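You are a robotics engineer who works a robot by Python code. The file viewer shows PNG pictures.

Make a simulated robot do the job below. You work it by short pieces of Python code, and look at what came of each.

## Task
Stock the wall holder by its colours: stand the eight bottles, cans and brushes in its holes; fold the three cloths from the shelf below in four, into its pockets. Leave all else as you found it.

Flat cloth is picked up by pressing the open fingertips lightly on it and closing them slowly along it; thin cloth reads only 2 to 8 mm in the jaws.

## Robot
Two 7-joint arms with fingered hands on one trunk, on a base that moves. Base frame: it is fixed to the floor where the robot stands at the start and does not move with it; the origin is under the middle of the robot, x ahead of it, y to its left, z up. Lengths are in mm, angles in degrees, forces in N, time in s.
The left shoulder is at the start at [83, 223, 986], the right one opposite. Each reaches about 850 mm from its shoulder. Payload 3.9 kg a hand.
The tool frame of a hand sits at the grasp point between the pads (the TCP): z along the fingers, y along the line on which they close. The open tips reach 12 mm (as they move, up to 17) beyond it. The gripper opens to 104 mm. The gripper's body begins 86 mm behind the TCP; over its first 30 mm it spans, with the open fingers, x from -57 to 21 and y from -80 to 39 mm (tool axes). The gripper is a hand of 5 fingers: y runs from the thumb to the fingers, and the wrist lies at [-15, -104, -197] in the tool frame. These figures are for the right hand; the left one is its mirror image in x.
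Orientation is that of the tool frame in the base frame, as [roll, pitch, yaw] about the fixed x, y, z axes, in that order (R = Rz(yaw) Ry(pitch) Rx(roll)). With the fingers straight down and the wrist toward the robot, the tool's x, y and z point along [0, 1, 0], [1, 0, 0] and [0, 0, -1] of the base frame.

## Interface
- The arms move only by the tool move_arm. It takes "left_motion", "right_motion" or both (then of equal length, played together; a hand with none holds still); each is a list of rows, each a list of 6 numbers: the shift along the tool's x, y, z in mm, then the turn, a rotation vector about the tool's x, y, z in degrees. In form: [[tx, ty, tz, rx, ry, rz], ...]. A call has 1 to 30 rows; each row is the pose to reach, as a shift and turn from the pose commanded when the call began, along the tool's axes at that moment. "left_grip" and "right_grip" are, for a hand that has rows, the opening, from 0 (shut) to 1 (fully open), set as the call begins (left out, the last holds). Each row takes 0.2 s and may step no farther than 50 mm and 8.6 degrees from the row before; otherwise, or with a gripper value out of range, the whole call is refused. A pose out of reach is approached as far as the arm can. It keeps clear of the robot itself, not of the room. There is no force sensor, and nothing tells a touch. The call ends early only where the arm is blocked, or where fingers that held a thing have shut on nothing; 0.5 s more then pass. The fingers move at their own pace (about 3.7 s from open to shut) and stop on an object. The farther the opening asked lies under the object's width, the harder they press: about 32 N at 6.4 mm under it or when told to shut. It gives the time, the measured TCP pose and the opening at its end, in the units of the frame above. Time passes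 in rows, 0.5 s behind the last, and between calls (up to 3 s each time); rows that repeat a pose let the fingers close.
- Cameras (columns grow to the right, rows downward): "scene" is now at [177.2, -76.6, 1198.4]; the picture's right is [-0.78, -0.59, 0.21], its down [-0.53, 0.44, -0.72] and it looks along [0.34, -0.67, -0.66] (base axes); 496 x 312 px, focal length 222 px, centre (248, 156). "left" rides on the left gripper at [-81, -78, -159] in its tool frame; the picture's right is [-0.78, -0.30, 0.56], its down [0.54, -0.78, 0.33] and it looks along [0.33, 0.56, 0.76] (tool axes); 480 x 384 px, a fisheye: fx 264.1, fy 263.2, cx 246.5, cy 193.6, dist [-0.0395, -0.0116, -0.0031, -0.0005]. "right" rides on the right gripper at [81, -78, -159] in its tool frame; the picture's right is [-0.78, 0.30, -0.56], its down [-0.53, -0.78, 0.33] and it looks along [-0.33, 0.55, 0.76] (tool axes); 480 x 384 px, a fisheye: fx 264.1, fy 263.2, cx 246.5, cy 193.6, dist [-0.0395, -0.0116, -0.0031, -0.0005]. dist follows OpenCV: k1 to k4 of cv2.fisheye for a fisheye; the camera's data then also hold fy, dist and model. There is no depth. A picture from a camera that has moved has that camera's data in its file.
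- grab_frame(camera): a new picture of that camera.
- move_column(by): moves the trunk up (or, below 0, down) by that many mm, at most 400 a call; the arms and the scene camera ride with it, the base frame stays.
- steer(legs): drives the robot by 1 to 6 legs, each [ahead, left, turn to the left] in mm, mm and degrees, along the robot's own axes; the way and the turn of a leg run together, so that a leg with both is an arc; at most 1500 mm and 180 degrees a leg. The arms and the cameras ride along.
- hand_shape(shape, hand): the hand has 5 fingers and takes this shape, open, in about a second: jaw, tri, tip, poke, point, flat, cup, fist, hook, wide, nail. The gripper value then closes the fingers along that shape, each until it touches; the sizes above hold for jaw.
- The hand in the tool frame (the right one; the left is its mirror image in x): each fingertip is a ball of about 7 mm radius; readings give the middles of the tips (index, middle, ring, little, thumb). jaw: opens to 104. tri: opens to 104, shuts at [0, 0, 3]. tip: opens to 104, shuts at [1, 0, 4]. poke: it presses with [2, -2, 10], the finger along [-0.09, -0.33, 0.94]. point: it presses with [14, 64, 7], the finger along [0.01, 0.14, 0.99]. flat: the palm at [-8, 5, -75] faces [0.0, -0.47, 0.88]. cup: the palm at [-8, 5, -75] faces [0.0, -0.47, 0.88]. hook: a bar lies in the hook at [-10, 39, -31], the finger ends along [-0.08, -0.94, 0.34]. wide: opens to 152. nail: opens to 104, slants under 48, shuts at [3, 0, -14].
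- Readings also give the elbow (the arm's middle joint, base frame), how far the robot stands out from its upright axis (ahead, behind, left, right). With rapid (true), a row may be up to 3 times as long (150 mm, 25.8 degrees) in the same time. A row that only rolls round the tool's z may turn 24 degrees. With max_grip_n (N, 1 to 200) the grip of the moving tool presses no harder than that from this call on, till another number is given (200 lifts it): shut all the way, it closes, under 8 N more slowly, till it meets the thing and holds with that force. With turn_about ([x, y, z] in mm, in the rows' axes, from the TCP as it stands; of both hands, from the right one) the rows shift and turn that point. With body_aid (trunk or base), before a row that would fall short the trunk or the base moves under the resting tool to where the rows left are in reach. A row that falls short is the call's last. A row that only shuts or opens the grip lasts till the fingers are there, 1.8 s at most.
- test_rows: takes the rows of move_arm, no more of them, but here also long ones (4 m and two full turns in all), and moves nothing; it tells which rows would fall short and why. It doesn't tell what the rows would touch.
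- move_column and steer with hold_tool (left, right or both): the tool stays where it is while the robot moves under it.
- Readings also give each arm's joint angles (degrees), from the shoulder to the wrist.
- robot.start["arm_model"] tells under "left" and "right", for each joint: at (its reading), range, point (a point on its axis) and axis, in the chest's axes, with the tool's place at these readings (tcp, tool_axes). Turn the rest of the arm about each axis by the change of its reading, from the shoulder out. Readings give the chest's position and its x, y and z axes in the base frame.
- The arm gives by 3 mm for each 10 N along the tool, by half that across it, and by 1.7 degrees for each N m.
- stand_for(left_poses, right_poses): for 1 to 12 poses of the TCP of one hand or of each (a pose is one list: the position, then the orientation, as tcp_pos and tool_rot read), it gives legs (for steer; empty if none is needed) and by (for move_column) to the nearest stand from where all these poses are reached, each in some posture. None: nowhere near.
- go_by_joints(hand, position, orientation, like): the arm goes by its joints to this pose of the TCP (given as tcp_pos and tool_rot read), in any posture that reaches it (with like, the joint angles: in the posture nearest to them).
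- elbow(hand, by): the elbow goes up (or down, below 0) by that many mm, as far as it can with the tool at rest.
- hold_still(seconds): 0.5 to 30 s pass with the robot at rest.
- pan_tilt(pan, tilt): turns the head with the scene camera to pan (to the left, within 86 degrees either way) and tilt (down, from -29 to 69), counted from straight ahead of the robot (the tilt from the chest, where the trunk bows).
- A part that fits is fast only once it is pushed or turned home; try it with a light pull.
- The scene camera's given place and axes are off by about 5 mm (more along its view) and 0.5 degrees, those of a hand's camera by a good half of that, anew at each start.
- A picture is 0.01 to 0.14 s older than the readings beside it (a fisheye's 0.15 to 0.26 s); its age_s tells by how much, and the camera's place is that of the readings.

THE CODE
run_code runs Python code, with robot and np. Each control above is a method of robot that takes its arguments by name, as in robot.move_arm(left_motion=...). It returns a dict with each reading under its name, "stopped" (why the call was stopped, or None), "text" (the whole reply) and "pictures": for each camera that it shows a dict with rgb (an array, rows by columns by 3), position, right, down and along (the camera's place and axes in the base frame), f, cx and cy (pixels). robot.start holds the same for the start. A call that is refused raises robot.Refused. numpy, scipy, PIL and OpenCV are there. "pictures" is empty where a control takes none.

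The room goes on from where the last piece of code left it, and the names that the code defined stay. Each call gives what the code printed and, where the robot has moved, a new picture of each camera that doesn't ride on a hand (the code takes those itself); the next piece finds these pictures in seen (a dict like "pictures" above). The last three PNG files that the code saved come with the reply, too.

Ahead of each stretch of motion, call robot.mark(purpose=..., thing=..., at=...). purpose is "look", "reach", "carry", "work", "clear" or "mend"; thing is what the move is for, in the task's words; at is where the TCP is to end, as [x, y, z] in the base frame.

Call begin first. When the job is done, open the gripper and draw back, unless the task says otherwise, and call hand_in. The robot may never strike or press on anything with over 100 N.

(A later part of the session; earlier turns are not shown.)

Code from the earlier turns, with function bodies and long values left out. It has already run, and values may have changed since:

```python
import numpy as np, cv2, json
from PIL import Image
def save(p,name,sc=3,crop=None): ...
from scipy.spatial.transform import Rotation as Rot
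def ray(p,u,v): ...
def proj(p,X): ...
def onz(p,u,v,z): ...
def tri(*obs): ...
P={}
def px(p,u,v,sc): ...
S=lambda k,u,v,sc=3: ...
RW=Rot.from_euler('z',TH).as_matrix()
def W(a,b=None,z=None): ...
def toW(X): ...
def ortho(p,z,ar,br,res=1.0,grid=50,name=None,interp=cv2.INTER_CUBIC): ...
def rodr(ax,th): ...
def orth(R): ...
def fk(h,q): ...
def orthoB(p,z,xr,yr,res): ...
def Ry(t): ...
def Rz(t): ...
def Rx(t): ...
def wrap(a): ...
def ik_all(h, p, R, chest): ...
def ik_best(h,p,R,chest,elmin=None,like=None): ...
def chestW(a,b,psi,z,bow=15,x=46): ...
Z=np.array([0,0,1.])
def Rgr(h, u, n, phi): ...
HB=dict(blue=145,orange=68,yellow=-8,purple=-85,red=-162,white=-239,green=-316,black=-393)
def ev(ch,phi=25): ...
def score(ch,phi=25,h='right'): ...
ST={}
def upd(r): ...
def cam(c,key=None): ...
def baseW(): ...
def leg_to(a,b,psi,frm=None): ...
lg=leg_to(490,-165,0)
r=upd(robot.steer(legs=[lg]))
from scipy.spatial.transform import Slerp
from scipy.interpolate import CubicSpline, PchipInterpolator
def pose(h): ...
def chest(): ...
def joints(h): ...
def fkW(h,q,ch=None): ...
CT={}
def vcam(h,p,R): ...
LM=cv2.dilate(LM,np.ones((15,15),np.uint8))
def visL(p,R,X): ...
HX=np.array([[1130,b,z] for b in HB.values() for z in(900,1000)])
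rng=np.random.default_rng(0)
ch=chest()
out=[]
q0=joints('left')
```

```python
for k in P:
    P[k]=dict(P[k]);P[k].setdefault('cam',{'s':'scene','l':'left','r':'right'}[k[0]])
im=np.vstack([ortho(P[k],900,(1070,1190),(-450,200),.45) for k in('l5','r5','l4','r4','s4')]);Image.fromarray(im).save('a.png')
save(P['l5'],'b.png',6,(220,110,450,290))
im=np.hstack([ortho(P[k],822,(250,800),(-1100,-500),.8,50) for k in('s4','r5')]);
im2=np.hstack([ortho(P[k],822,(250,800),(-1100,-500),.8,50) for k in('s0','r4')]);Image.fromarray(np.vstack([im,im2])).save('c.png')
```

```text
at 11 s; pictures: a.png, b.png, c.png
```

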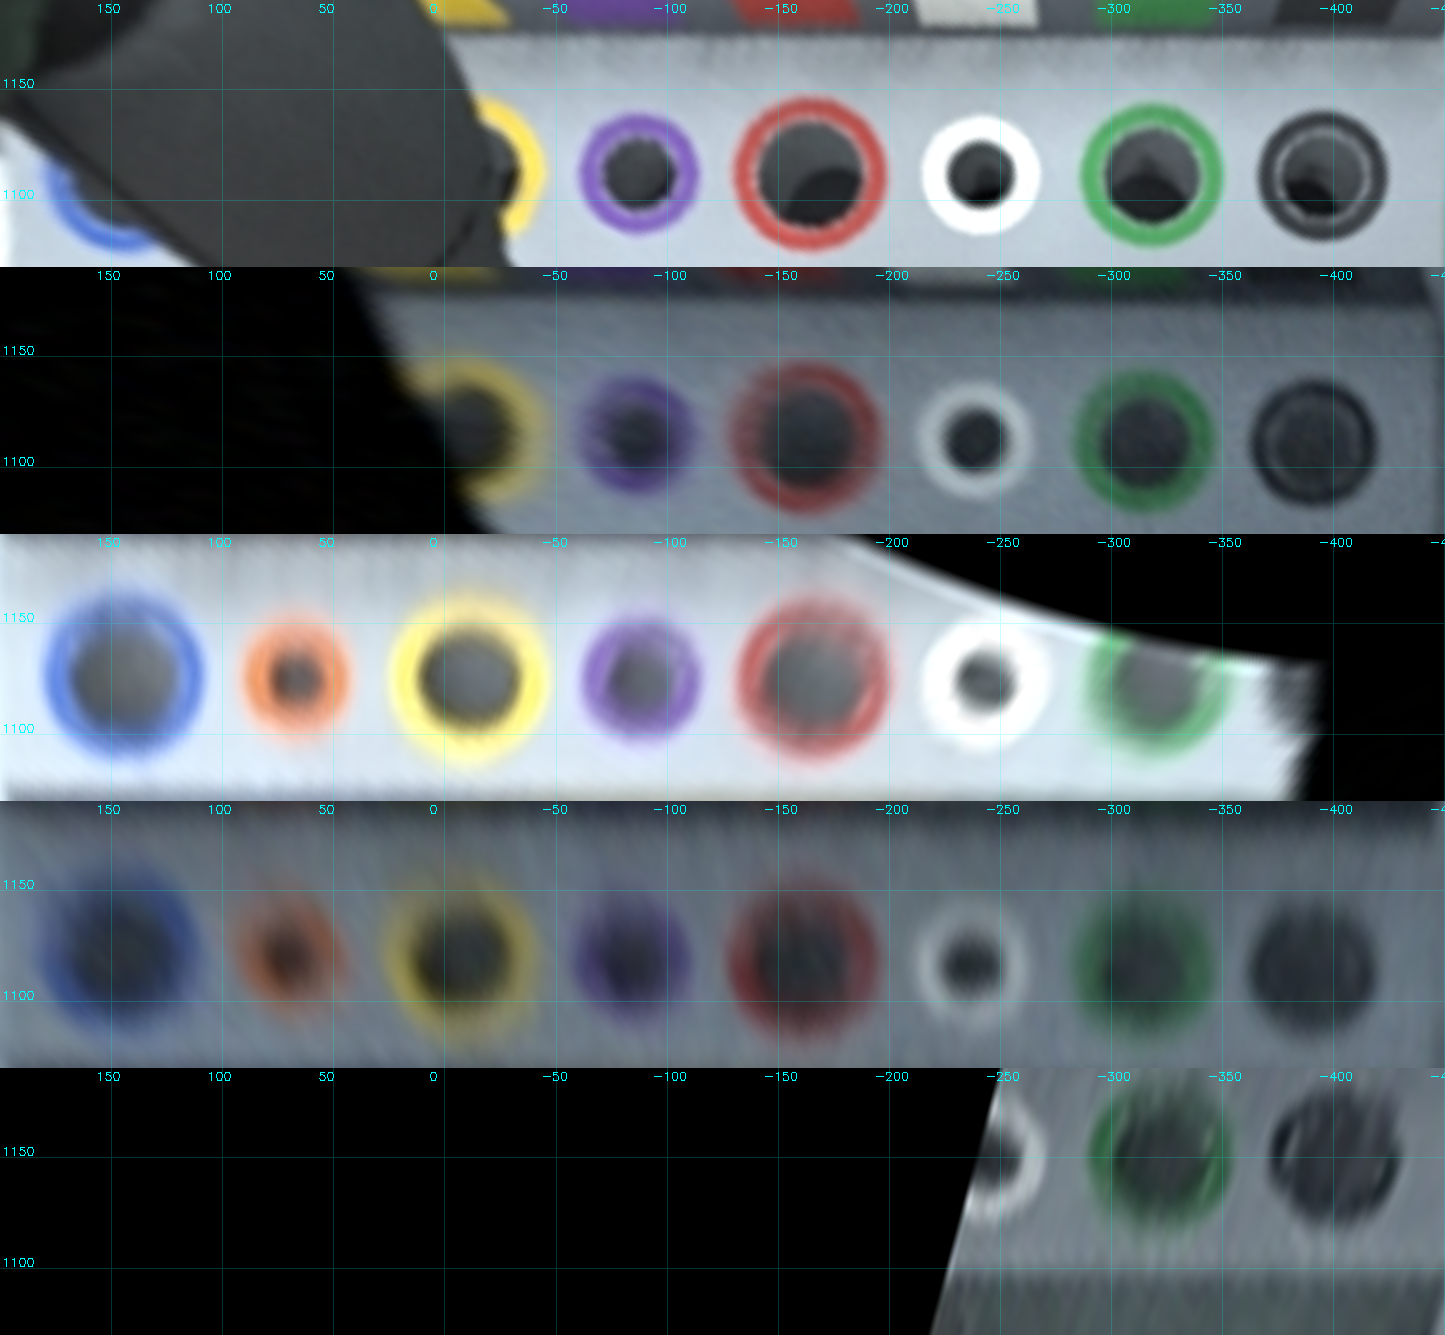

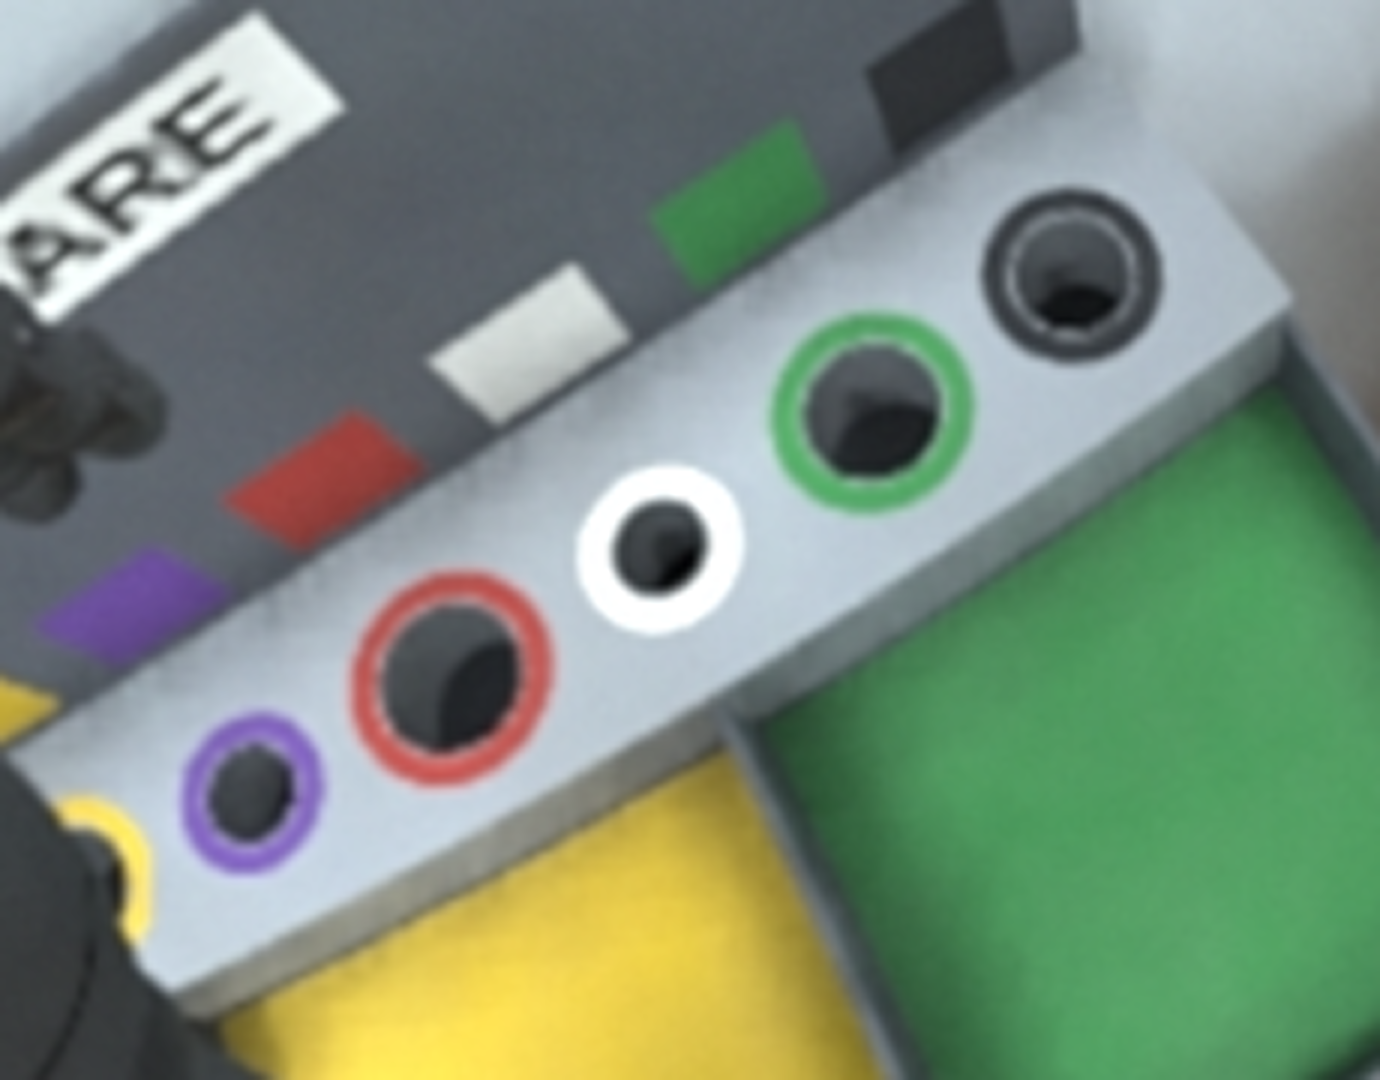

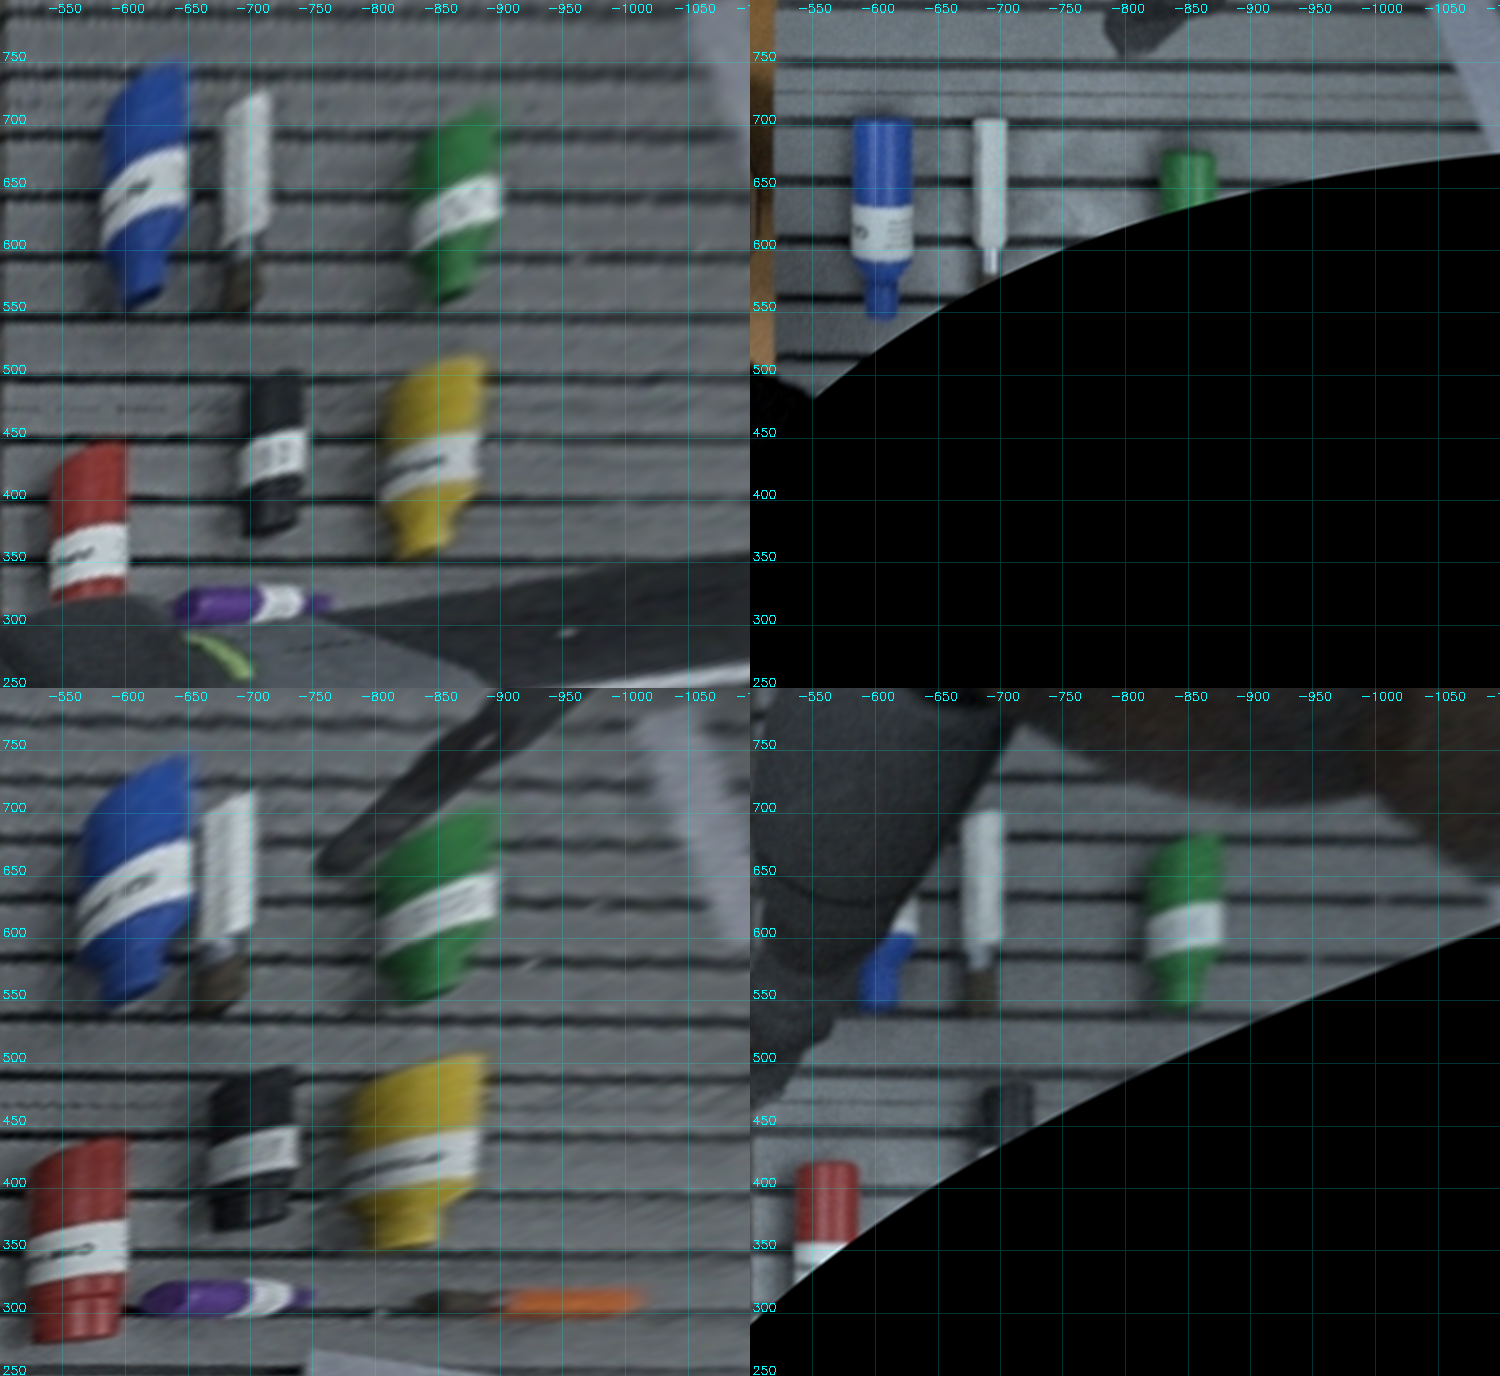

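```python
from scipy.ndimage import map_coordinates
from scipy.optimize import minimize
RO=dict(blue=36,orange=23.5,yellow=35,purple=27,red=34.5,white=26.7,green=32.5,black=29.2)
def samp(img,uv):
    return np.stack([map_coordinates(img[...,c],[uv[...,1],uv[...,0]],order=1,mode='nearest') for c in range(3)],-1)
def ringfit(p,name,c0,z=900,search=12):
    img=p['rgb'].astype(float);R=RO[name]
    rr=np.arange(R-9,R+4,1.);tt=np.linspace(0,np.pi,36,endpoint=False)
    D=np.stack([np.outer(rr,np.cos(tt)),np.outer(rr,np.sin(tt)),np.zeros((len(rr),36))],-1)
    def cost(c):
        C=np.array([c[0],c[1],z]);A=samp(img,proj(p,W(C+D)));B=samp(img,proj(p,W(C-D)))
        return ((A-B)**2).mean()/(np.concatenate([A,B],1).mean(1).var(0).mean()+5)
    g=[(cost([c0[0]+i,c0[1]+j]),i,j) for i in np.arange(-search,search+1,2) for j in np.arange(-8,9,2)];_,i,j=min(g)
    x0=np.array([c0[0]+i,c0[1]+j],float)
    r=minimize(cost,x0,method='Nelder-Mead',options=dict(xatol=.03,initial_simplex=[x0,x0+[1,0],x0+[0,1]]))
    return r.x,proj(p,W(r.x[0],r.x[1],z)),r.fun
HB=dict(blue=143,orange=66,yellow=-10.5,purple=-87,red=-164,white=-241,green=-318,black=-394.5)
OBS=[]
use={'s0':(1143,'orange yellow purple red white green black'),'s1':(1127,'blue orange yellow purple red white green black'),'s3':(1150,'green black'),'s4':(1150,'green black'),
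'r0':(1112,'orange yellow purple red white green black'),'r4':(1117,'blue orange yellow purple red white green black'),'r5':(1112,'purple red white green black'),
'l4':(1124,'blue orange yellow purple red'),'l5':(1111,'purple red white green black'),'l0':(1118,'blue')}
for k,(a0,ns) in use.items():
    o=k
    for n in ns.split():
        c,uv,f=ringfit(P[k],n,(a0,HB[n]));o+=f' {n[:3]} {c} {f:.2f}'
        OBS.append((k,'H_'+n,uv[0],uv[1],.2))
    print(o)
```

```text
s0 ora [1148.    69.6] 1.07 yel [1147.    -8.8] 2.51 pur [1147.5  -86.8] 0.54 red [1145.5 -165. ] 0.37 whi [1142.9 -242.4] 1.58 gre [1142.7 -320.1] 0.44 bla [1141.4 -397.7] 0.18
s1 blu [1139.5  152. ] 0.47 ora [1136.4   73.9] 0.78 yel [1134.4   -3.8] 5.73 pur [1131.5  -80.8] 0.58 red [1130.6 -157.8] 0.42 whi [1126.4 -233.6] 1.53 gre [1126.6 -311.1] 0.44 bla [1123.3 -386.4] 0.22
s3 gre [1153.5 -325.5] 0.42 bla [1153.2 -404.2] 0.27
s4 gre [1151.2 -322.6] 0.31 bla [1150.2 -400.1] 0.40
r0 ora [1118.3   67.4] 0.36 yel [1117.4   -9. ] 2.18 pur [1117.1  -86.6] 0.24 red [1115.3 -162.6] 0.26 whi [1111.6 -239. ] 4.51 gre [1112.9 -315.7] 0.24 bla [1111.7 -391.2] 0.12
r4 blu [1124.   145.6] 0.44 ora [1121.6   69.3] 0.33 yel [1121.    -7.1] 1.98 pur [1119.6  -84.1] 0.15 red [1118.7 -161.1] 0.24 whi [1115.7 -237.2] 2.34 gre [1117.1 -315. ] 0.22 bla [1114.8 -390.4] 0.12
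r5 pur [1114.2  -87.4] 0.14 red [1113.5 -163.4] 0.21 whi [1112.1 -239. ] 0.07 gre [1111.4 -315.5] 0.11 bla [1110.7 -391.2] 0.06
l4 blu [1126.7  144.3] 0.25 ora [1125.3   66.7] 0.10 yel [1125.  -11.] 0.93 pur [1125.   -88.7] 0.16 red [1125.1 -165.9] 0.24
l5 pur [1112.3  -87.6] 0.10 red [1111.9 -164.5] 0.14 whi [1111.2 -241.3] 0.05 gre [1111.2 -318.4] 0.05 bla [1111.  -395.1] 0.04
l0 blu [1130.6  143.5] 0.32
at 11 s; pictures: none, as the robot has not moved
```

```python
def rv(R): return Rot.from_matrix(R).as_rotvec(degrees=True)
def ang(A,B): return np.linalg.norm(rv(A.T@B))
def dense_cart(wps,blend=25,n=40):
    # wps: list of (p,R); straight pieces
    ps=[];Rs=[]
    for (p0,Ra),(p1,Rb) in zip(wps[:-1],wps[1:]):
        r=Rot.from_matrix(Ra.T@Rb).as_rotvec()
        for t in np.linspace(0,1,n,endpoint=False): ps.append(p0+(p1-p0)*t);Rs.append(Ra@Rot.from_rotvec(r*t).as_matrix())
    ps.append(wps[-1][0]);Rs.append(wps[-1][1]);return list(zip(ps,Rs))
def dense_joint(h,qs,start,end,n=80,ch=None):
    qs=np.array(qs);d=np.r_[0,np.cumsum(np.abs(np.diff(qs,axis=0)).max(1))];d/=d[-1]
    f=CubicSpline(d,qs,bc_type='natural') if len(qs)>2 else (lambda t:qs[0]+(qs[1]-qs[0])*t)
    F=[fkW(h,f(t),ch)[:2] for t in np.linspace(0,1,n)]
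    e0=start[0]-F[0][0];e1=end[0]-F[-1][0];r0=Rot.from_matrix(F[0][1].T@start[1]).as_rotvec();r1=Rot.from_matrix(F[-1][1].T@end[1]).as_rotvec()
    return [(p+e0*(1-t)+e1*t,R@Rot.from_rotvec(r0*(1-t)+r1*t).as_matrix()) for (p,R),t in zip(F,np.linspace(0,1,n))]
def plen(D,vs,va):
    return np.r_[0,np.cumsum([max(np.linalg.norm(b[0]-a[0])/vs,ang(a[1],b[1])/va,1e-9) for a,b in zip(D[:-1],D[1:])])]
def smooth(D,vs=45,va=8,w=0.6):
    # round the corners of a dense path, ends kept
    L=plen(D,vs,va);t=np.linspace(0,L[-1],max(int(L[-1]*10),10));E=at(D,L,t)
    Pp=np.array([e[0] for e in E]);Q=Rot.from_matrix([e[1] for e in E]).as_quat()
    for i in range(1,len(Q)):
        if Q[i]@Q[i-1]<0:Q[i]*=-1
    A=np.hstack([Pp,Q]);from scipy.ndimage import gaussian_filter1d
    k=min(len(A)-1,40);B=np.vstack([2*A[0]-A[k:0:-1],A,2*A[-1]-A[-2:-k-2:-1]]);B=gaussian_filter1d(B,w*10,axis=0)[k:-k]
    B[0]=A[0];B[-1]=A[-1]
    return list(zip(B[:,:3],Rot.from_quat(B[:,3:]).as_matrix()))
def at(D,L,t):
    t=np.clip(t,0,L[-1]);Pp=np.array([d[0] for d in D]);pp=np.stack([np.interp(t,L,Pp[:,i]) for i in range(3)],1)
    return list(zip(pp,Slerp(L,Rot.from_matrix([d[1] for d in D]))(t).as_matrix()))
def timed(D,vs=45,va=8,n=None,ein=True,eout=True):
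    L=plen(D,vs,va)
    def prof(n):
        v=np.ones(n)
        if ein: v[:2]*=[.35,.75][:n]
        if eout: v[-3:]*=[.8,.5,.22][-n:]
        return v
    if n is None:
        n=1
        while prof(n).sum()<L[-1]: n+=1
    v=prof(n);return at(D,L,np.cumsum(v)/v.sum()*L[-1])
CMD={'left':None,'right':None}
def rows_of(h,path,base=None):
    p0,Ra=base or pose(h)
    return [[round(float(x),2) for x in np.r_[Ra.T@(p-p0),rv(Ra.T@R)]] for p,R in path]
def go(left=None,right=None,lg=None,rg=None,test=False,track=False,**kw):
    paths={'left':left,'right':right};paths={k:list(v) for k,v in paths.items() if v is not None}
    n=max(len(v) for v in paths.values())
    for v in paths.values(): v+= [v[-1]]*(n-len(v))
    base={h:(CMD[h] if (track is True or (track and h in track)) and CMD[h] is not None else pose(h)) for h in paths}
    if test:
        k=max(1,int(np.ceil(n/30)));idx=list(range(n-1,-1,-k))[::-1]
        r=robot.test_rows(**{h+'_motion':rows_of(h,[v[i] for i in idx],base[h]) for h,v in paths.items()});print(r['text']);return r
    cuts=np.linspace(0,n,int(np.ceil(n/30))+1).round().astype(int)
    for i0,i1 in zip(cuts[:-1],cuts[1:]):
        a={h+'_motion':rows_of(h,v[i0:i1],base[h]) for h,v in paths.items()}
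        if i0==0:
            if lg is not None:a['left_grip']=float(lg)
            if rg is not None:a['right_grip']=float(rg)
        r=upd(robot.move_arm(**a,**kw))
        for h,v in paths.items(): base[h]=CMD[h]=v[i1-1]
        if r['stopped']: print(r['text']);break
    for h in paths:
        p,R=pose(h);print(h,'at',p,'err',p-CMD[h][0],round(ang(R,CMD[h][1]),1),'w',ST[h+'_grip_width'],'q',joints(h),'t',ST['time_s'])
    return r
def mark(purpose,thing,at_=None):
    robot.mark(purpose=purpose,thing=thing,**({} if at_ is None else {'at':[round(float(x)) for x in W(at_)]}))
def lookat(X):
    c,Rc=chest();v=Rc.T@(np.array(X,float)-c-Rc@[40,0,215]);return float(np.clip(np.degrees(np.arctan2(v[1],v[0])),-86,86)),float(np.clip(np.degrees(np.arctan2(-v[2],np.hypot(v[0],v[1]))),-29,69))
ch=chest()
zl=np.array([.1,-.97,-.2]);zl/=np.linalg.norm(zl);yl=np.array([1,0,-.1]);yl-=zl*(yl@zl);yl/=np.linalg.norm(yl)
LP=(np.array([985,230,1020.]),np.stack([np.cross(yl,zl),yl,zl],1))
print(visL(*LP,HX),LP[0]+LP[1]@CT['left'][0],proj(vcam('left',*LP),W(HX))[::2])
ql=ik_best('left',*LP,ch,elmin=950,like=joints('left'));print(ql)
DL=dense_joint('left',[joints('left'),ql[0]],pose('left'),LP)
PHI=25
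Rg=Rgr('right',[-1,0,0],-Z,PHI);hov=(np.array([405,-705,930.]),Rg)
qr=ik_best('right',*hov,ch,elmin=950,like=joints('right'));print(qr,ik_best('right',*hov,ch,elmin=950))
DR=dense_joint('right',[joints('right'),qr[0]],pose('right'),hov)
n=max(len(timed(DL)),len(timed(DR)));pl=timed(DL,n=n);pr=timed(DR,n=n)
for a,b in zip(pl,pr):print(a[0],b[0])
go(pl,pr,test=True)
```

```text
[False  True  True  True  True  True  True  True  True  True  True  True  True  True  True  True] [ 898.6  360.2 1136.6] [[220.5 200.7]
 [256.7 214.4]
 [285.2 225. ]
 [308.1 233.4]
 [326.4 240. ]
 [341.1 245.3]
 [353.1 249.5]
 [363.  253. ]]
(array([ 19.2,  54.2,  13.8,  83.1, 115.7, -68.7,  25.4]), array([587.4, 325.1, 954.7]), np.float64(46.29636670657327))
(array([  20.1,  134.2, -125. ,   93.9,   11. ,   83.2,  -42.1]), array([ 453.4, -637.3, 1334.9]), np.float64(12.813994376093206)) (array([  -8. ,  122. , -124.1,   93.9,   31.9,   91.6,  -63.1]), array([ 546.5, -677.2, 1287.6]), np.float64(22.86029315288397))
[ 992.3 -203.9 1169.7] [ 813.8 -656.7 1153.4]
[ 994.3 -199.9 1160.8] [ 831.  -680.2 1136.9]
[ 997.  -193.8 1149.3] [ 848.5 -713.8 1113.4]
[ 999.6 -186.6 1138.2] [ 859.6 -749.4 1088.8]
[1002.4 -178.  1127.5] [ 863.7 -785.6 1063.1]
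[1005.3 -167.9 1117. ] [ 860.9 -818.9 1038.2]
[1008.4 -156.  1106.8] [ 852.4 -845.5 1015.7]
[1011.7 -141.9 1096.7] [ 839.7 -865.7  994.9]
[1015.2 -125.4 1086.6] [ 823.3 -879.8  975.1]
[1018.6 -106.2 1076.4] [ 803.3 -888.   956. ]
[1021.7  -83.8 1066.1] [ 779.7 -890.8  937.3]
[1024.3  -58.1 1055.6] [ 752.1 -888.2  919.4]
[1025.9  -29.  1045.2] [ 720.  -880.5  902.8]
[1026.2    1.  1035.9] [ 683.2 -867.8  888.5]
[1024.9   31.4 1027.9] [ 643.3 -851.1  878.1]
[1022.3   62.  1021.2] [ 603.3 -831.9  872.7]
[1018.2   92.8 1016.2] [ 563.8 -811.1  872.3]
[1012.8  123.6 1012.9] [ 525.3 -789.   876.8]
[1006.1  154.3 1011.6] [ 488.3 -765.9  886.1]
[ 998.4  184.7 1012.8] [ 453.3 -742.1  900.1]
[ 991.5  208.8 1015.7] [ 427.  -722.7  914.6]
[ 987.   223.6 1018.5] [ 411.6 -710.4  925.1]
[ 985.  230. 1020.] [ 405. -705.  930.]
every row is in reach
left fingertips at the last pose, as now bent (base frame): [[1060.0, -137.0, 1021.0], [1060.0, -134.0, 1004.0], [1062.0, -127.0, 988.0], [1063.0, -105.0, 978.0], [947.0, -108.0, 1024.0]]
right fingertips at the last pose, as now bent (base frame): [[155.0, -744.0, 926.0], [170.0, -748.0, 932.0], [183.0, -753.0, 943.0], [188.0, -757.0, 966.0], [120.0, -856.0, 929.0]]
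at 11 s; pictures: scene
```

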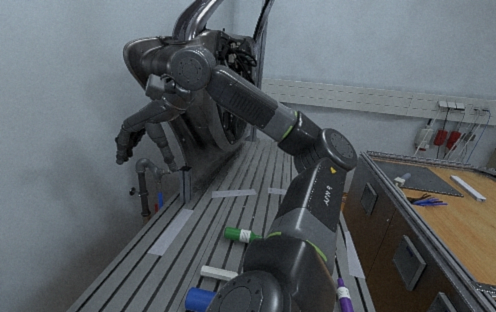

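```python
OB={'blue':((610,-605),(-1,0)),'white':((620,-690),(-1,0)),'green':((600,-850),(-1,0)),'black':((412,-705),(-1,0)),'yellow':((410,-830),(-1,0)),'red':((330,-562),(-1,0)),'purple':((312,-705),(0,-1)),'orange':((310,-930),(0,1))}
def show_ik(h,p,R,ch=None,step=3):
    r=ik_all(h,np.array(p,float),R,ch or chest())
    if r is None: print('   none');return
    Q,el,mg=r;k=(mg>4)&(el[:,2]>900)&(Q[:,1]<147)
    for q,e,m in list(zip(Q[k],el[k],mg[k]))[::step]: print('   ',q.round(),e.round(),round(m))
for k in('black','green','purple'):
    p,u=OB[k];print(k);show_ik('right',[*p,822],Rgr('right',[*u,0],-Z,25),step=4)
for k in('black','purple'):
    print('hole',k);show_ik('right',[1112,HB[k],950],Rgr('right',Z,Rz(np.radians(30))@[1,0,0],25),step=4)
```

```text
black
    [ 160.   73.   69.   90. -137.  -85.  114.] [ 550. -709. 1204.] 10
    [ 101.   73.  108.   90. -121.  -99.  103.] [ 599. -709. 1133.] 16
    [160.  73.  69.  90.  43.  85. -66.] [ 550. -709. 1204.] 10
    [101.  73. 108.  90.  59.  99. -77.] [ 599. -709. 1133.] 16
    [  19.  116. -130.   90. -156.  -75.  129.] [ 479. -692. 1251.] 8
    [ -20.  107. -111.   90. -137.  -85.  114.] [ 550. -709. 1204.] 27
    [  32.  121. -132.   90.   14.   72.  -43.] [ 439. -678. 1263.] 15
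    [   2.  111. -123.   90.   34.   79.  -59.] [ 516. -702. 1231.] 24
    [-49. 105. -92.  90.  52.  91. -72.] [ 578. -711. 1171.] 17
    [  57.  135. -130.   90.  -14.   72.  -20.] [ 341. -634. 1254.] 12
green
    [ 164.   75.  101.   55. -151.  -91.  160.] [ 550. -712. 1188.] 6
    [ 127.   72.  114.   55. -130.  -98.  151.] [ 599. -707. 1168.] 17
    [ 100.   67.  118.   55. -110. -108.  145.] [ 635. -698. 1131.] 7
    [ -56.   60.   65.   55.  115. -105. -156.] [ 401. -684. 1049.] 10
    [144.  74. 109.  55.  40.  94. -25.] [ 576. -710. 1181.] 21
    [113.  70. 117.  55.  60. 103. -32.] [ 619. -703. 1151.] 12
    [-46.  58.  68.  55. -75. 111.  26.] [ 407. -678. 1024.] 4
    [  -6.  104.  -84.   55. -156.  -89.  163.] [ 537. -713. 1190.] 8
    [ -45.  107.  -68.   55. -135.  -96.  153.] [ 588. -709. 1175.] 19
    [ 129.  121. -114.   55.  110. -108. -155.] [ 403. -681. 1037.] 7
    [ 109.  116. -118.   55.  130.  -98. -161.] [ 402. -692. 1088.] 11
    [ -6. 104. -84.  55.  24.  89. -17.] [ 537. -713. 1190.] 26
    [-45. 107. -68.  55.  45.  96. -27.] [ 588. -709. 1175.] 19
    [ 129.  121. -114.   55.  -70.  108.   25.] [ 403. -681. 1037.] 7
    [ 109.  116. -118.   55.  -50.   98.   19.] [ 402. -692. 1088.] 17
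    [  85.  111. -118.   55.  -30.   91.   10.] [ 422. -702. 1136.] 24
    [  55.  107. -111.   55.   -8.   87.   -1.] [ 460. -710. 1172.] 28
    [ 16. 104. -94.  55.  13.  88. -12.] [ 510. -713. 1189.] 27
purple
    [ 119.   62.  102.  105. -151.  -35.   50.] [ 649. -689. 1181.] 13
    [  85.   56.  116.  105. -121.  -49.   29.] [ 688. -671. 1093.] 31
    [  59.   47.  121.  105. -103.  -67.   21.] [ 688. -641.  999.] 26
    [ 37.  38. 120. 105. -88. -87.  19.] [ 650. -604.  917.] 27
    [ 128.   63.   97.  105.   19.   33. -122.] [ 634. -691. 1201.] 39
    [  92.   58.  113.  105.   53.   45. -147.] [ 682. -677. 1116.] 25
    [  65.   49.  120.  105.   73.   62. -158.] [ 692. -650. 1022.] 14
    [  42.   40.  120.  105.   88.   82. -161.] [ 663. -614.  936.] 11
    [   6.  121. -111.  105.  137.  -40.  108.] [ 511. -682. 1280.] 26
    [  69.  142. -119.  105.   90.  -85.  129.] [ 294. -605. 1227.] 5
    [  48.  133. -121.  105.  104.  -65.  127.] [ 371. -642. 1276.] 14
    [  22.  124. -116.  105.  -56.   47.  -63.] [ 464. -672. 1288.] 23
    [ -12.  118. -103.  105.  -25.   34.  -86.] [ 557. -689. 1262.] 29
    [ -52.  117.  -83.  105.   19.   33. -122.] [ 634. -691. 1201.] 14
    [  59.  138. -121.  105.  -83.   75.  -52.] [ 330. -624. 1255.] 9
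    [  36.  128. -119.  105.  -67.   56.  -57.] [ 416. -658. 1287.] 19
hole black
    [ 36.  37. -33. 110.  -3. -67. 126.] [ 681. -576.  911.] 34
    [ 55.  50. -61. 110.   1. -67. 149.] [ 705. -628.  996.] 23
    [ 111.   44. -134.  110.    8.  -64. -167.] [ 761. -608. 1187.] 5
hole purple
    [ 47.  -9. -50.  84. -33. -81. 132.] [ 749. -324.  902.] 14
    [ 60.  -1. -68.  84. -17. -88. 147.] [ 797. -366.  952.] 22
    [ 75.   3. -86.  84.   0. -91. 164.] [ 833. -385. 1023.] 8
    [ 110.  -10. -132.   84.   40.  -76. -158.] [ 834. -318. 1207.] 13
    [ 50.  -6. -54.  84. 151.  83. -44.] [ 761. -336.  912.] 13
    [  98.   -1. -115.   84. -155.   85.    8.] [ 850. -363. 1140.] 9
    [ 110.  -10. -132.   84. -140.   76.   22.] [ 834. -318. 1207.] 13
at 11 s; pictures: none, as the robot has not moved
```

```python
ch=chest()
Rg=Rgr('right',[0,-1,0],-Z,25);hov=(np.array([312,-725,905.]),Rg)
show_ik('right',*hov,step=2)
qr=ik_best('right',*hov,ch,elmin=950,like=np.array([30,128,-118,105,118,-52,120]));print(qr)
DR=dense_joint('right',[joints('right'),qr[0]],pose('right'),hov)
n=max(len(timed(DL)),len(timed(DR)));pl=timed(DL,n=n);pr=timed(DR,n=n)
for a,b in zip(pl,pr):print(a[0],b[0])
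r=go(pl,pr,test=True)
```

```text
[ 131.   56.   84.  104. -156.  -44.   48.] [ 655. -673. 1232.] 8
    [ 115.   57.   90.  104. -142.  -49.   36.] [ 677. -674. 1188.] 22
    [  99.   56.   96.  104. -129.  -56.   27.] [ 689. -673. 1140.] 35
    [  83.   55.  101.  104. -119.  -64.   21.] [ 692. -669. 1091.] 40
    [  68.   53.  105.  104. -110.  -73.   16.] [ 685. -662. 1043.] 40
    [  54.   50.  108.  104. -103.  -82.   14.] [ 668. -653.  998.] 33
    [ 41.  47. 110. 104. -96. -92.  12.] [ 642. -642.  957.] 23
    [  29.   44.  111.  104.  -89. -102.   12.] [ 608. -630.  923.] 13
    [ 162.   53.   75.  104.  -12.   42. -104.] [ 588. -662. 1302.] 8
    [ 147.   55.   79.  104.    6.   41. -119.] [ 625. -669. 1270.] 23
    [ 131.   56.   84.  104.   24.   44. -132.] [ 655. -673. 1232.] 39
    [ 115.   57.   90.  104.   38.   49. -144.] [ 677. -674. 1188.] 28
    [  99.   56.   96.  104.   51.   56. -153.] [ 689. -673. 1140.] 19
    [  83.   55.  101.  104.   61.   64. -159.] [ 692. -669. 1091.] 13
    [  68.   53.  105.  104.   70.   73. -164.] [ 685. -662. 1043.] 8
    [  54.   50.  108.  104.   77.   82. -166.] [ 668. -653.  998.] 6
    [  15.  135. -111.  104.  131.  -54.  105.] [ 476. -637. 1342.] 12
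    [   3.  132. -110.  104.  144.  -48.   95.] [ 523. -648. 1333.] 15
    [ -11.  129. -107.  104.  160.  -43.   83.] [ 567. -658. 1315.] 4
    [ -57.  124.  -93.  104. -149.  -46.   41.] [ 667. -674. 1210.] 9
    [  38.  141. -110.  104.  112.  -71.  116.] [ 383. -611. 1329.] 6
    [  27.  138. -111.  104.  121.  -62.  111.] [ 428. -624. 1340.] 9
    [  15.  135. -111.  104.  -49.   54.  -75.] [ 476. -637. 1342.] 12
    [   3.  132. -110.  104.  -36.   48.  -85.] [ 523. -648. 1333.] 15
    [ -11.  129. -107.  104.  -20.   43.  -97.] [ 567. -658. 1315.] 18
    [ -25.  126. -104.  104.   -3.   41. -111.] [ 607. -666. 1287.] 21
    [ -41.  125.  -99.  104.   15.   42. -126.] [ 641. -671. 1252.] 22
    [ -57.  124.  -93.  104.   31.   46. -139.] [ 667. -674. 1210.] 9
    [  38.  141. -110.  104.  -68.   71.  -64.] [ 383. -611. 1329.] 6
    [  27.  138. -111.  104.  -59.   62.  -69.] [ 428. -624. 1340.] 9
(array([  26.8,  138. , -111.1,  103.9,  120.9,  -62.3,  111.3]), array([ 428.4, -624.1, 1340.3]), np.float64(8.992278389372188))
[ 992.1 -204.2 1170.3] [ 804.1 -648.  1152.3]
[ 993.8 -200.9 1162.9] [ 801.9 -651.6 1134.1]
[ 996.1 -196.  1153.1] [ 797.3 -656.6 1110.4]
[ 998.3 -190.4 1143.7] [ 790.7 -661.8 1087.3]
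[1000.5 -183.9 1134.6] [ 782.3 -667.1 1064.8]
[1002.9 -176.4 1125.7] [ 772.  -672.6 1043.2]
[1005.3 -167.8 1117. ] [ 760.  -678.1 1022.5]
[1007.9 -157.9 1108.4] [ 746.3 -683.7 1002.8]
[1010.7 -146.6 1099.9] [ 731.  -689.2  984.2]
[1013.5 -133.7 1091.4] [ 714.1 -694.7  966.7]
[1016.4 -118.9 1083. ] [ 695.6 -700.2  950.5]
[1019.2 -102.1 1074.4] [ 675.7 -705.5  935.6]
[1021.8  -83.  1065.7] [ 654.4 -710.5  922.2]
[1024.   -61.6 1056.9] [ 631.8 -715.3  910.3]
[1025.6  -37.7 1048.1] [ 608.  -719.7  900. ]
[1026.2  -12.7 1040. ] [ 583.  -723.7  891.3]
[1025.9   12.6 1032.6] [ 557.  -727.2  884.4]
[1024.5   38.2 1026.3] [ 530.  -730.1  879.4]
[1022.1   63.8 1020.9] [ 502.3 -732.4  876.2]
[1018.7   89.6 1016.6] [ 473.8 -733.9  875. ]
[1014.4  115.4 1013.6] [ 444.9 -734.5  875.8]
[1009.1  141.2 1011.9] [ 415.6 -734.3  878.6]
[1003.1  166.8 1011.8] [ 386.1 -733.   883.5]
[ 996.3  192.2 1013.5] [ 356.5 -730.7  890.5]
[ 990.5  212.2 1016.3] [ 333.  -728.1  897.5]
[ 986.7  224.6 1018.7] [ 318.4 -726.   902.6]
[ 985.  230. 1020.] [ 312. -725.  905.]
every row is in reach
left fingertips at the last pose, as now bent (base frame): [[1060.0, -137.0, 1021.0], [1060.0, -134.0, 1004.0], [1062.0, -127.0, 988.0], [1063.0, -105.0, 978.0], [947.0, -108.0, 1024.0]]
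right fingertips at the last pose, as now bent (base frame): [[-11.0, -771.0, 901.0], [-6.0, -756.0, 907.0], [-2.0, -743.0, 918.0], [2.0, -738.0, 941.0], [101.0, -806.0, 904.0]]
at 11 s; pictures: scene
```

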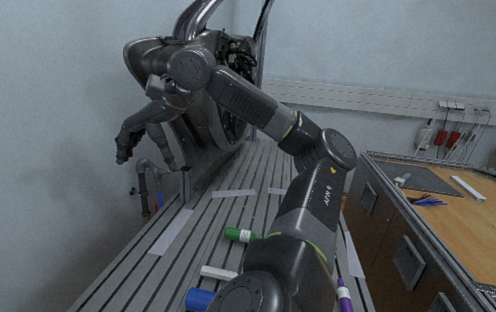

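```python
mark('reach','purple bottle',[312,-712,816])
r=upd(robot.hand_shape(shape='tri',hand='right'));print(ST['right_fingertips'],ST['right_grip_width'],ST['time_s'])
cam('scene','s6');cam('right','r6')
save(P['s6'],'a.png',6,(90,30,250,190));save(P['r6'],'b.png',2)
```

```text
[[8.8, 58.0, 2.5], [-8.2, 59.1, 4.7], [-25.9, -7.3, -53.0], [-35.6, -9.4, -54.8], [-0.1, -58.5, 2.1]] 102.2 11.8
at 12 s; pictures: scene, a.png, b.png
```

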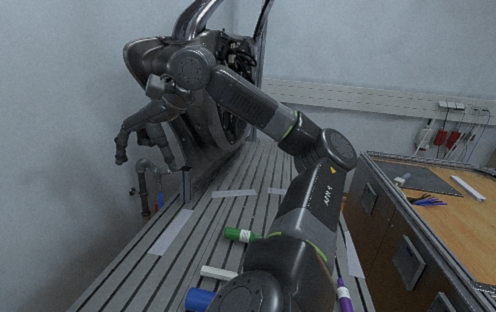

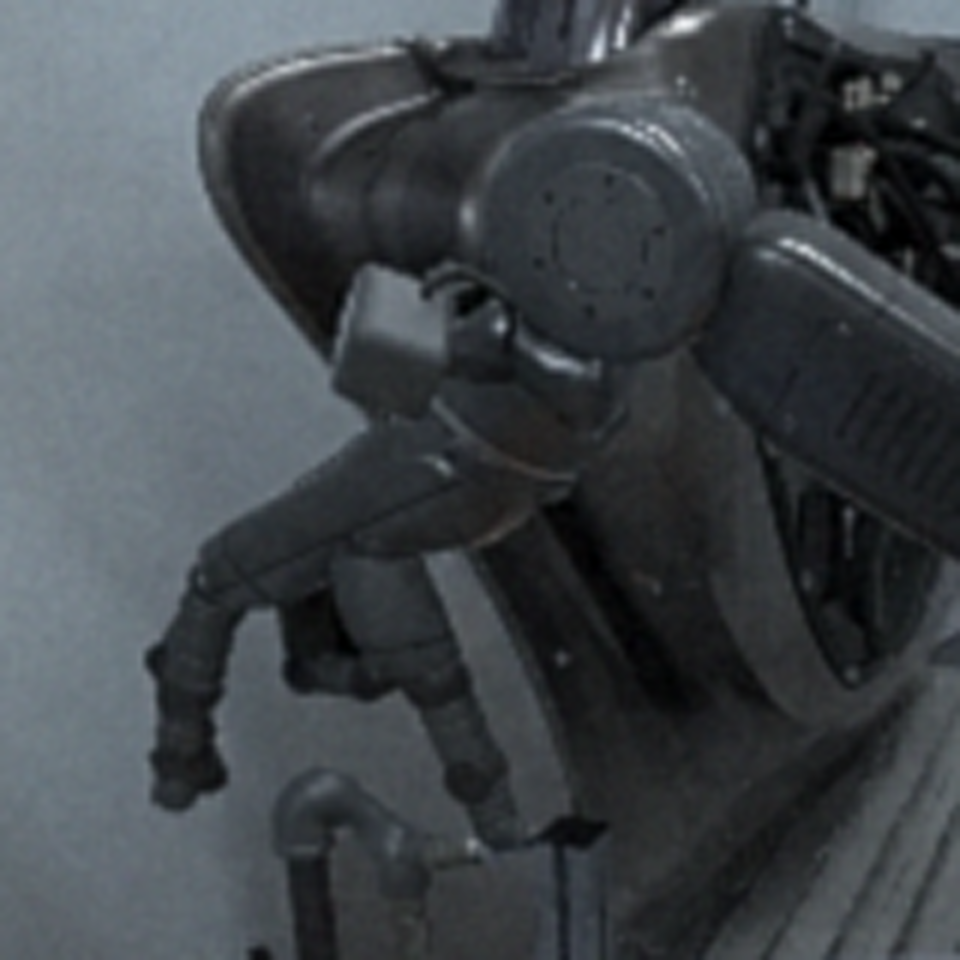

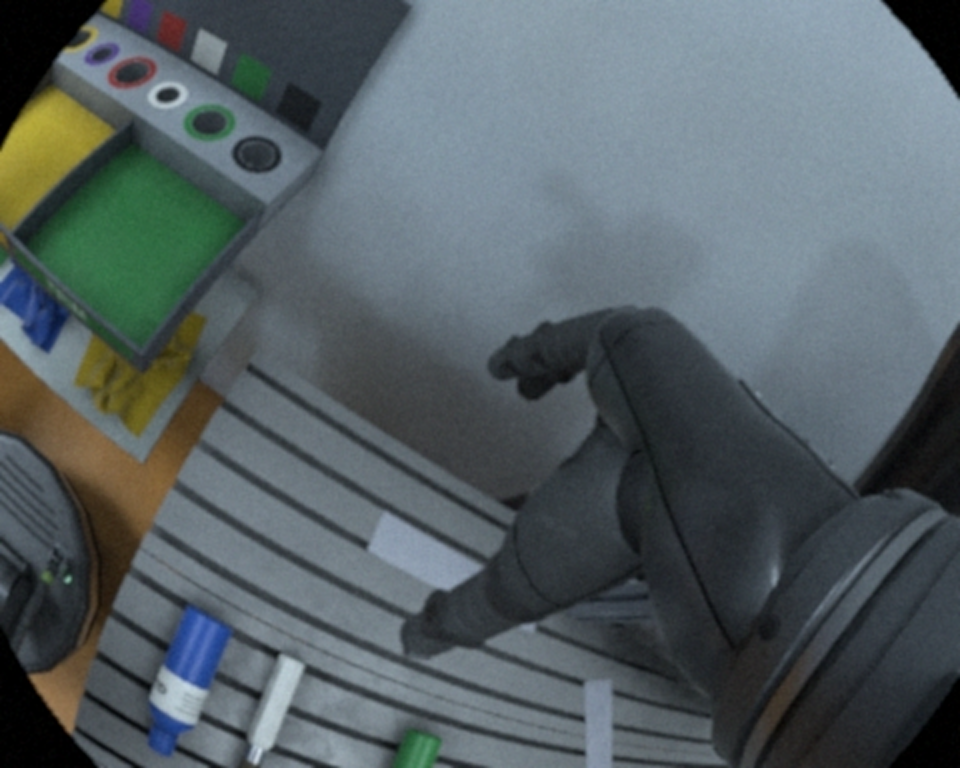

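```python
def bump(D,dz,pk=.5,vec=Z):
    t=np.linspace(0,1,len(D));e=np.log(.5)/np.log(pk)
    return [(p+np.array(vec)*dz*np.sin(np.pi*x**e)**1.0,R) for (p,R),x in zip(D,t)]
Rg=Rgr('right',[0,-1,0],-Z,25);hov=(np.array([312,-725,895.]),Rg)
qr=ik_best('right',*hov,ch,elmin=950,like=np.array([30,128,-118,105,118,-52,120]))
DR=bump(dense_joint('right',[joints('right'),qr[0]],pose('right'),hov),65,.72)
n=max(len(timed(DL)),len(timed(DR)));pl=timed(DL,n=n);pr=timed(DR,n=n);print(n,[int(x[0][2]) for x in pr])
r=go(pl,pr+timed(dense_cart([hov,(np.array([312,-712,816.]),Rg)])),test=True)
if r['text'].startswith('every row is in reach'):
    mark('reach','purple bottle',hov[0])
    go(pl,pr,rg=.58)
    print(ST['right_elbow'],ST['right_fingertips'],chest()[0])
    cam('scene','s7');cam('right','r7');cam('left','l7')
    save(P['r7'],'b.png',2);save(P['l7'],'c.png',2)
```

```text
27 [1152, 1133, 1109, 1086, 1064, 1045, 1026, 1010, 995, 982, 971, 961, 953, 946, 940, 936, 932, 928, 925, 921, 916, 912, 907, 901, 898, 895, 895]
right hand would fall short: row 14 (row 14: joint 3, 6 at its end (1 is at the shoulder); short by 7.0 mm and 180.0 degrees; another posture of the arm reaches the last pose; with body_aid the robot looks for a place from which the rows are in reach)
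left fingertips at the last pose, as now bent (base frame): [[1060.0, -137.0, 1021.0], [1061.0, -135.0, 1005.0], [1062.0, -128.0, 989.0], [1063.0, -106.0, 978.0], [947.0, -108.0, 1025.0]]
right fingertips at the last pose, as now bent (base frame): [[-7.0, -762.0, 811.0], [-2.0, -746.0, 817.0], [56.0, -777.0, 876.0], [61.0, -770.0, 882.0], [105.0, -795.0, 815.0]]
at 12 s; pictures: scene
```

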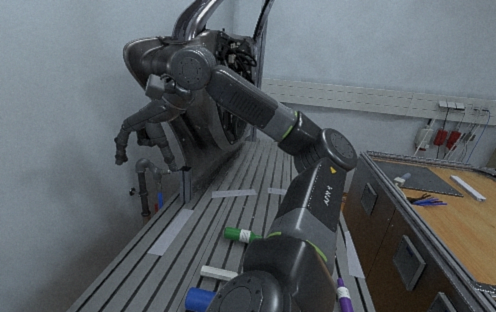

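```python
def rows_of(h,path,base=None):
    p0,Ra=base or pose(h);out=[];prev=np.zeros(3)
    for p,R in path:
        v=rv(Ra.T@R);n=np.linalg.norm(v)
        if n>1e-6:
            alt=v*(n-360)/n
            if np.linalg.norm(alt-prev)<np.linalg.norm(v-prev): v=alt
        prev=v;out.append([round(float(x),2) for x in np.r_[Ra.T@(p-p0),v]])
    return out
r=go(pl,pr+timed(dense_cart([hov,(np.array([312,-712,816.]),Rg)])),test=True)
if r['text'].startswith('every row is in reach'):
    mark('reach','purple bottle',hov[0])
    go(pl,pr,rg=.58)
    print(ST['right_elbow'],ST['right_fingertips'],chest()[0])
    cam('scene','s7');cam('right','r7');cam('left','l7')
    save(P['r7'],'b.png',2);save(P['l7'],'c.png',2)
```

```text
every row is in reach
left fingertips at the last pose, as now bent (base frame): [[1060.0, -137.0, 1021.0], [1061.0, -135.0, 1005.0], [1062.0, -128.0, 989.0], [1063.0, -106.0, 978.0], [947.0, -108.0, 1025.0]]
right fingertips at the last pose, as now bent (base frame): [[-7.0, -762.0, 811.0], [-2.0, -746.0, 817.0], [56.0, -777.0, 876.0], [61.0, -770.0, 882.0], [105.0, -795.0, 815.0]]
left at [ 985.   230.8 1020.2] err [-0.   0.8  0.2] 0.1 w 103.7 q [ 17.7  59.8   8.2  82.8 123.4 -63.3  22.1] t 18.2
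right at [ 312.  -724.1  896.5] err [-0.   0.9  1.5] 0.1 w 60.3 q [  31.1  137.9 -111.4  103.9  117.2  -64.7  114.4] t 18.2
[175.0, -727.0, 1333.0] [[8.8, 36.4, 4.5], [-9.9, 37.0, 3.8], [-25.4, -6.5, -55.1], [-35.2, -7.9, -61.7], [-0.2, -38.4, 2.8]] [ 480.3 -166.4 1133. ]
at 18 s; pictures: scene, b.png, c.png
```

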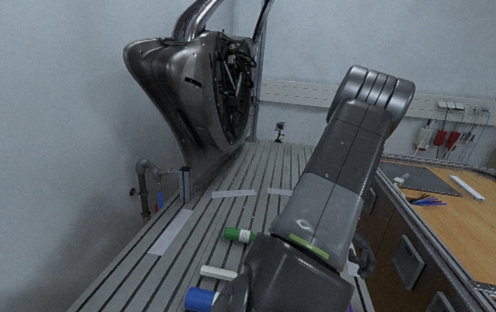

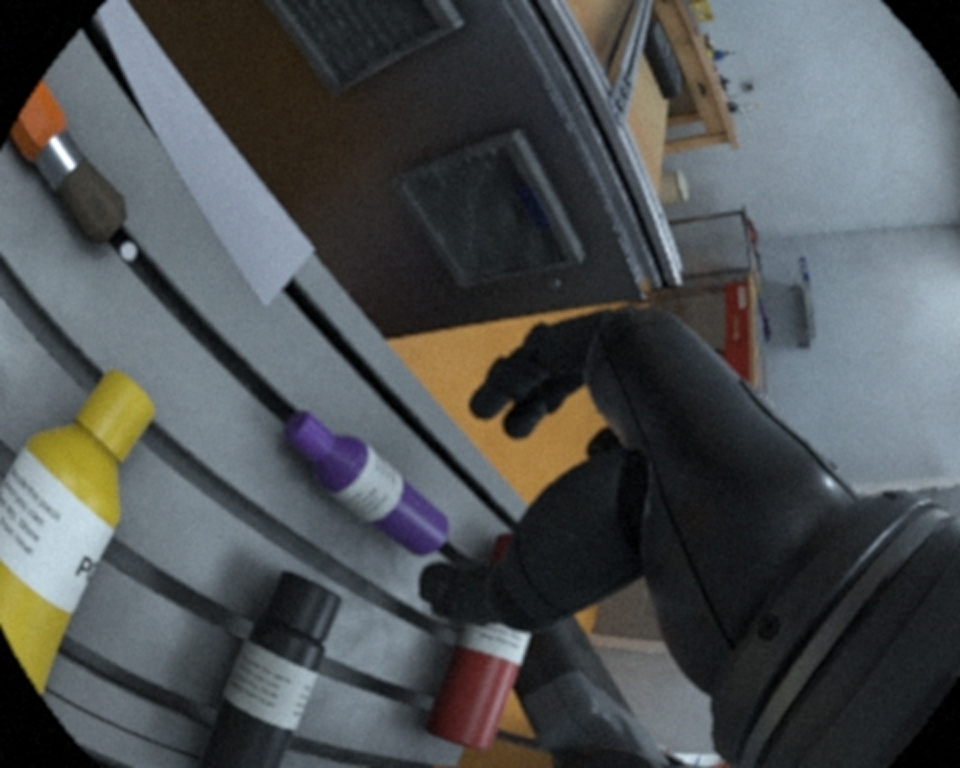

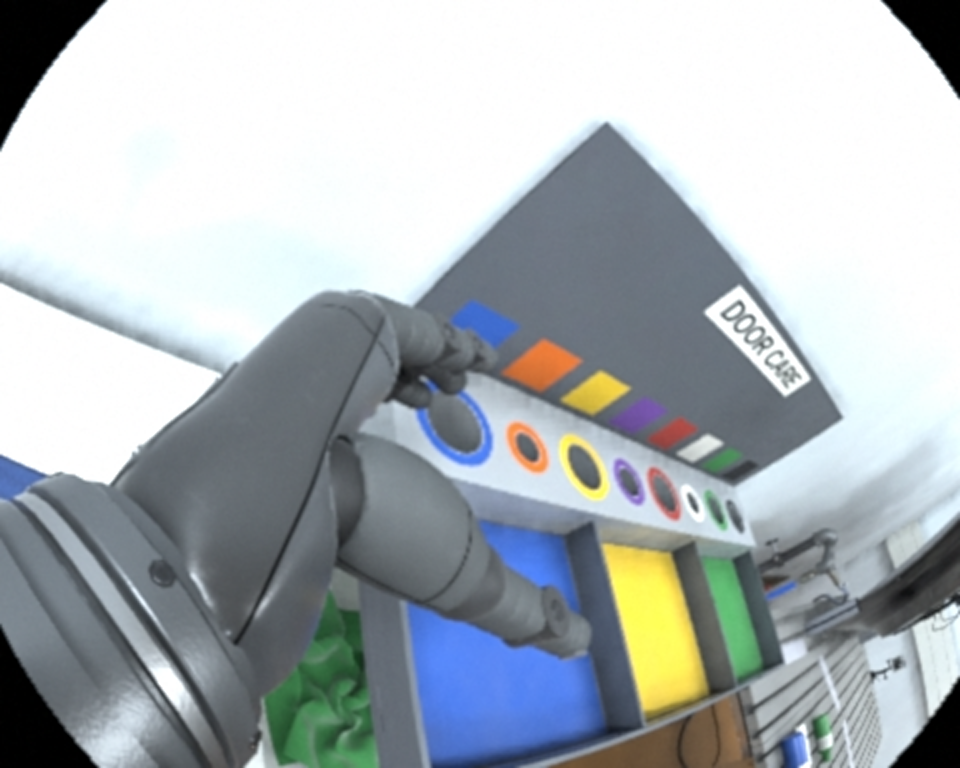

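```python
ims=[ortho(P[k],800,(200,1000),(-1300,-480),1.6,100) for k in('s0','s4','s7','r4','r5','r7')]
Image.fromarray(np.vstack([np.hstack(ims[:3]),np.hstack(ims[3:])])).save('a.png')
def orthoV(p,a0,zr,br,res):
    z=np.arange(zr[1],zr[0],-res);b=np.arange(br[1],br[0],-res)
    Zz,B=np.meshgrid(z,b,indexing='ij');uv=proj(p,W(np.stack([np.full_like(B,a0,dtype=float),B,Zz],-1))).astype(np.float32)
    im=cv2.remap(np.ascontiguousarray(p['rgb']),uv[...,0],uv[...,1],cv2.INTER_CUBIC)
    for zz in range(int(np.ceil(zr[0]/50))*50,zr[1],50):
        y=int((zr[1]-zz)/res);cv2.line(im,(0,y),(12,y),(0,255,255));cv2.putText(im,str(zz),(14,y+4),0,.35,(0,255,255))
    for bb in range(int(np.ceil(br[0]/50))*50,br[1],50):
        x=int((br[1]-bb)/res);cv2.line(im,(x,0),(x,8),(0,255,255));cv2.putText(im,str(bb),(x-12,20),0,.35,(0,255,255))
    return im
ims=[orthoV(P[k],1175,(880,1160),(-480,230),1.) for k in('s1','s4','r0','r4','l5','l7','r5','l4')]
Image.fromarray(np.vstack([np.hstack(ims[i:i+2]) for i in(0,2,4,6)])).save('b.png')
save(ortho(P['r7'],813,(250,520),(-950,-520),.35,50),'c.png',1)
```

```text
at 18 s; pictures: a.png, b.png, c.png
```

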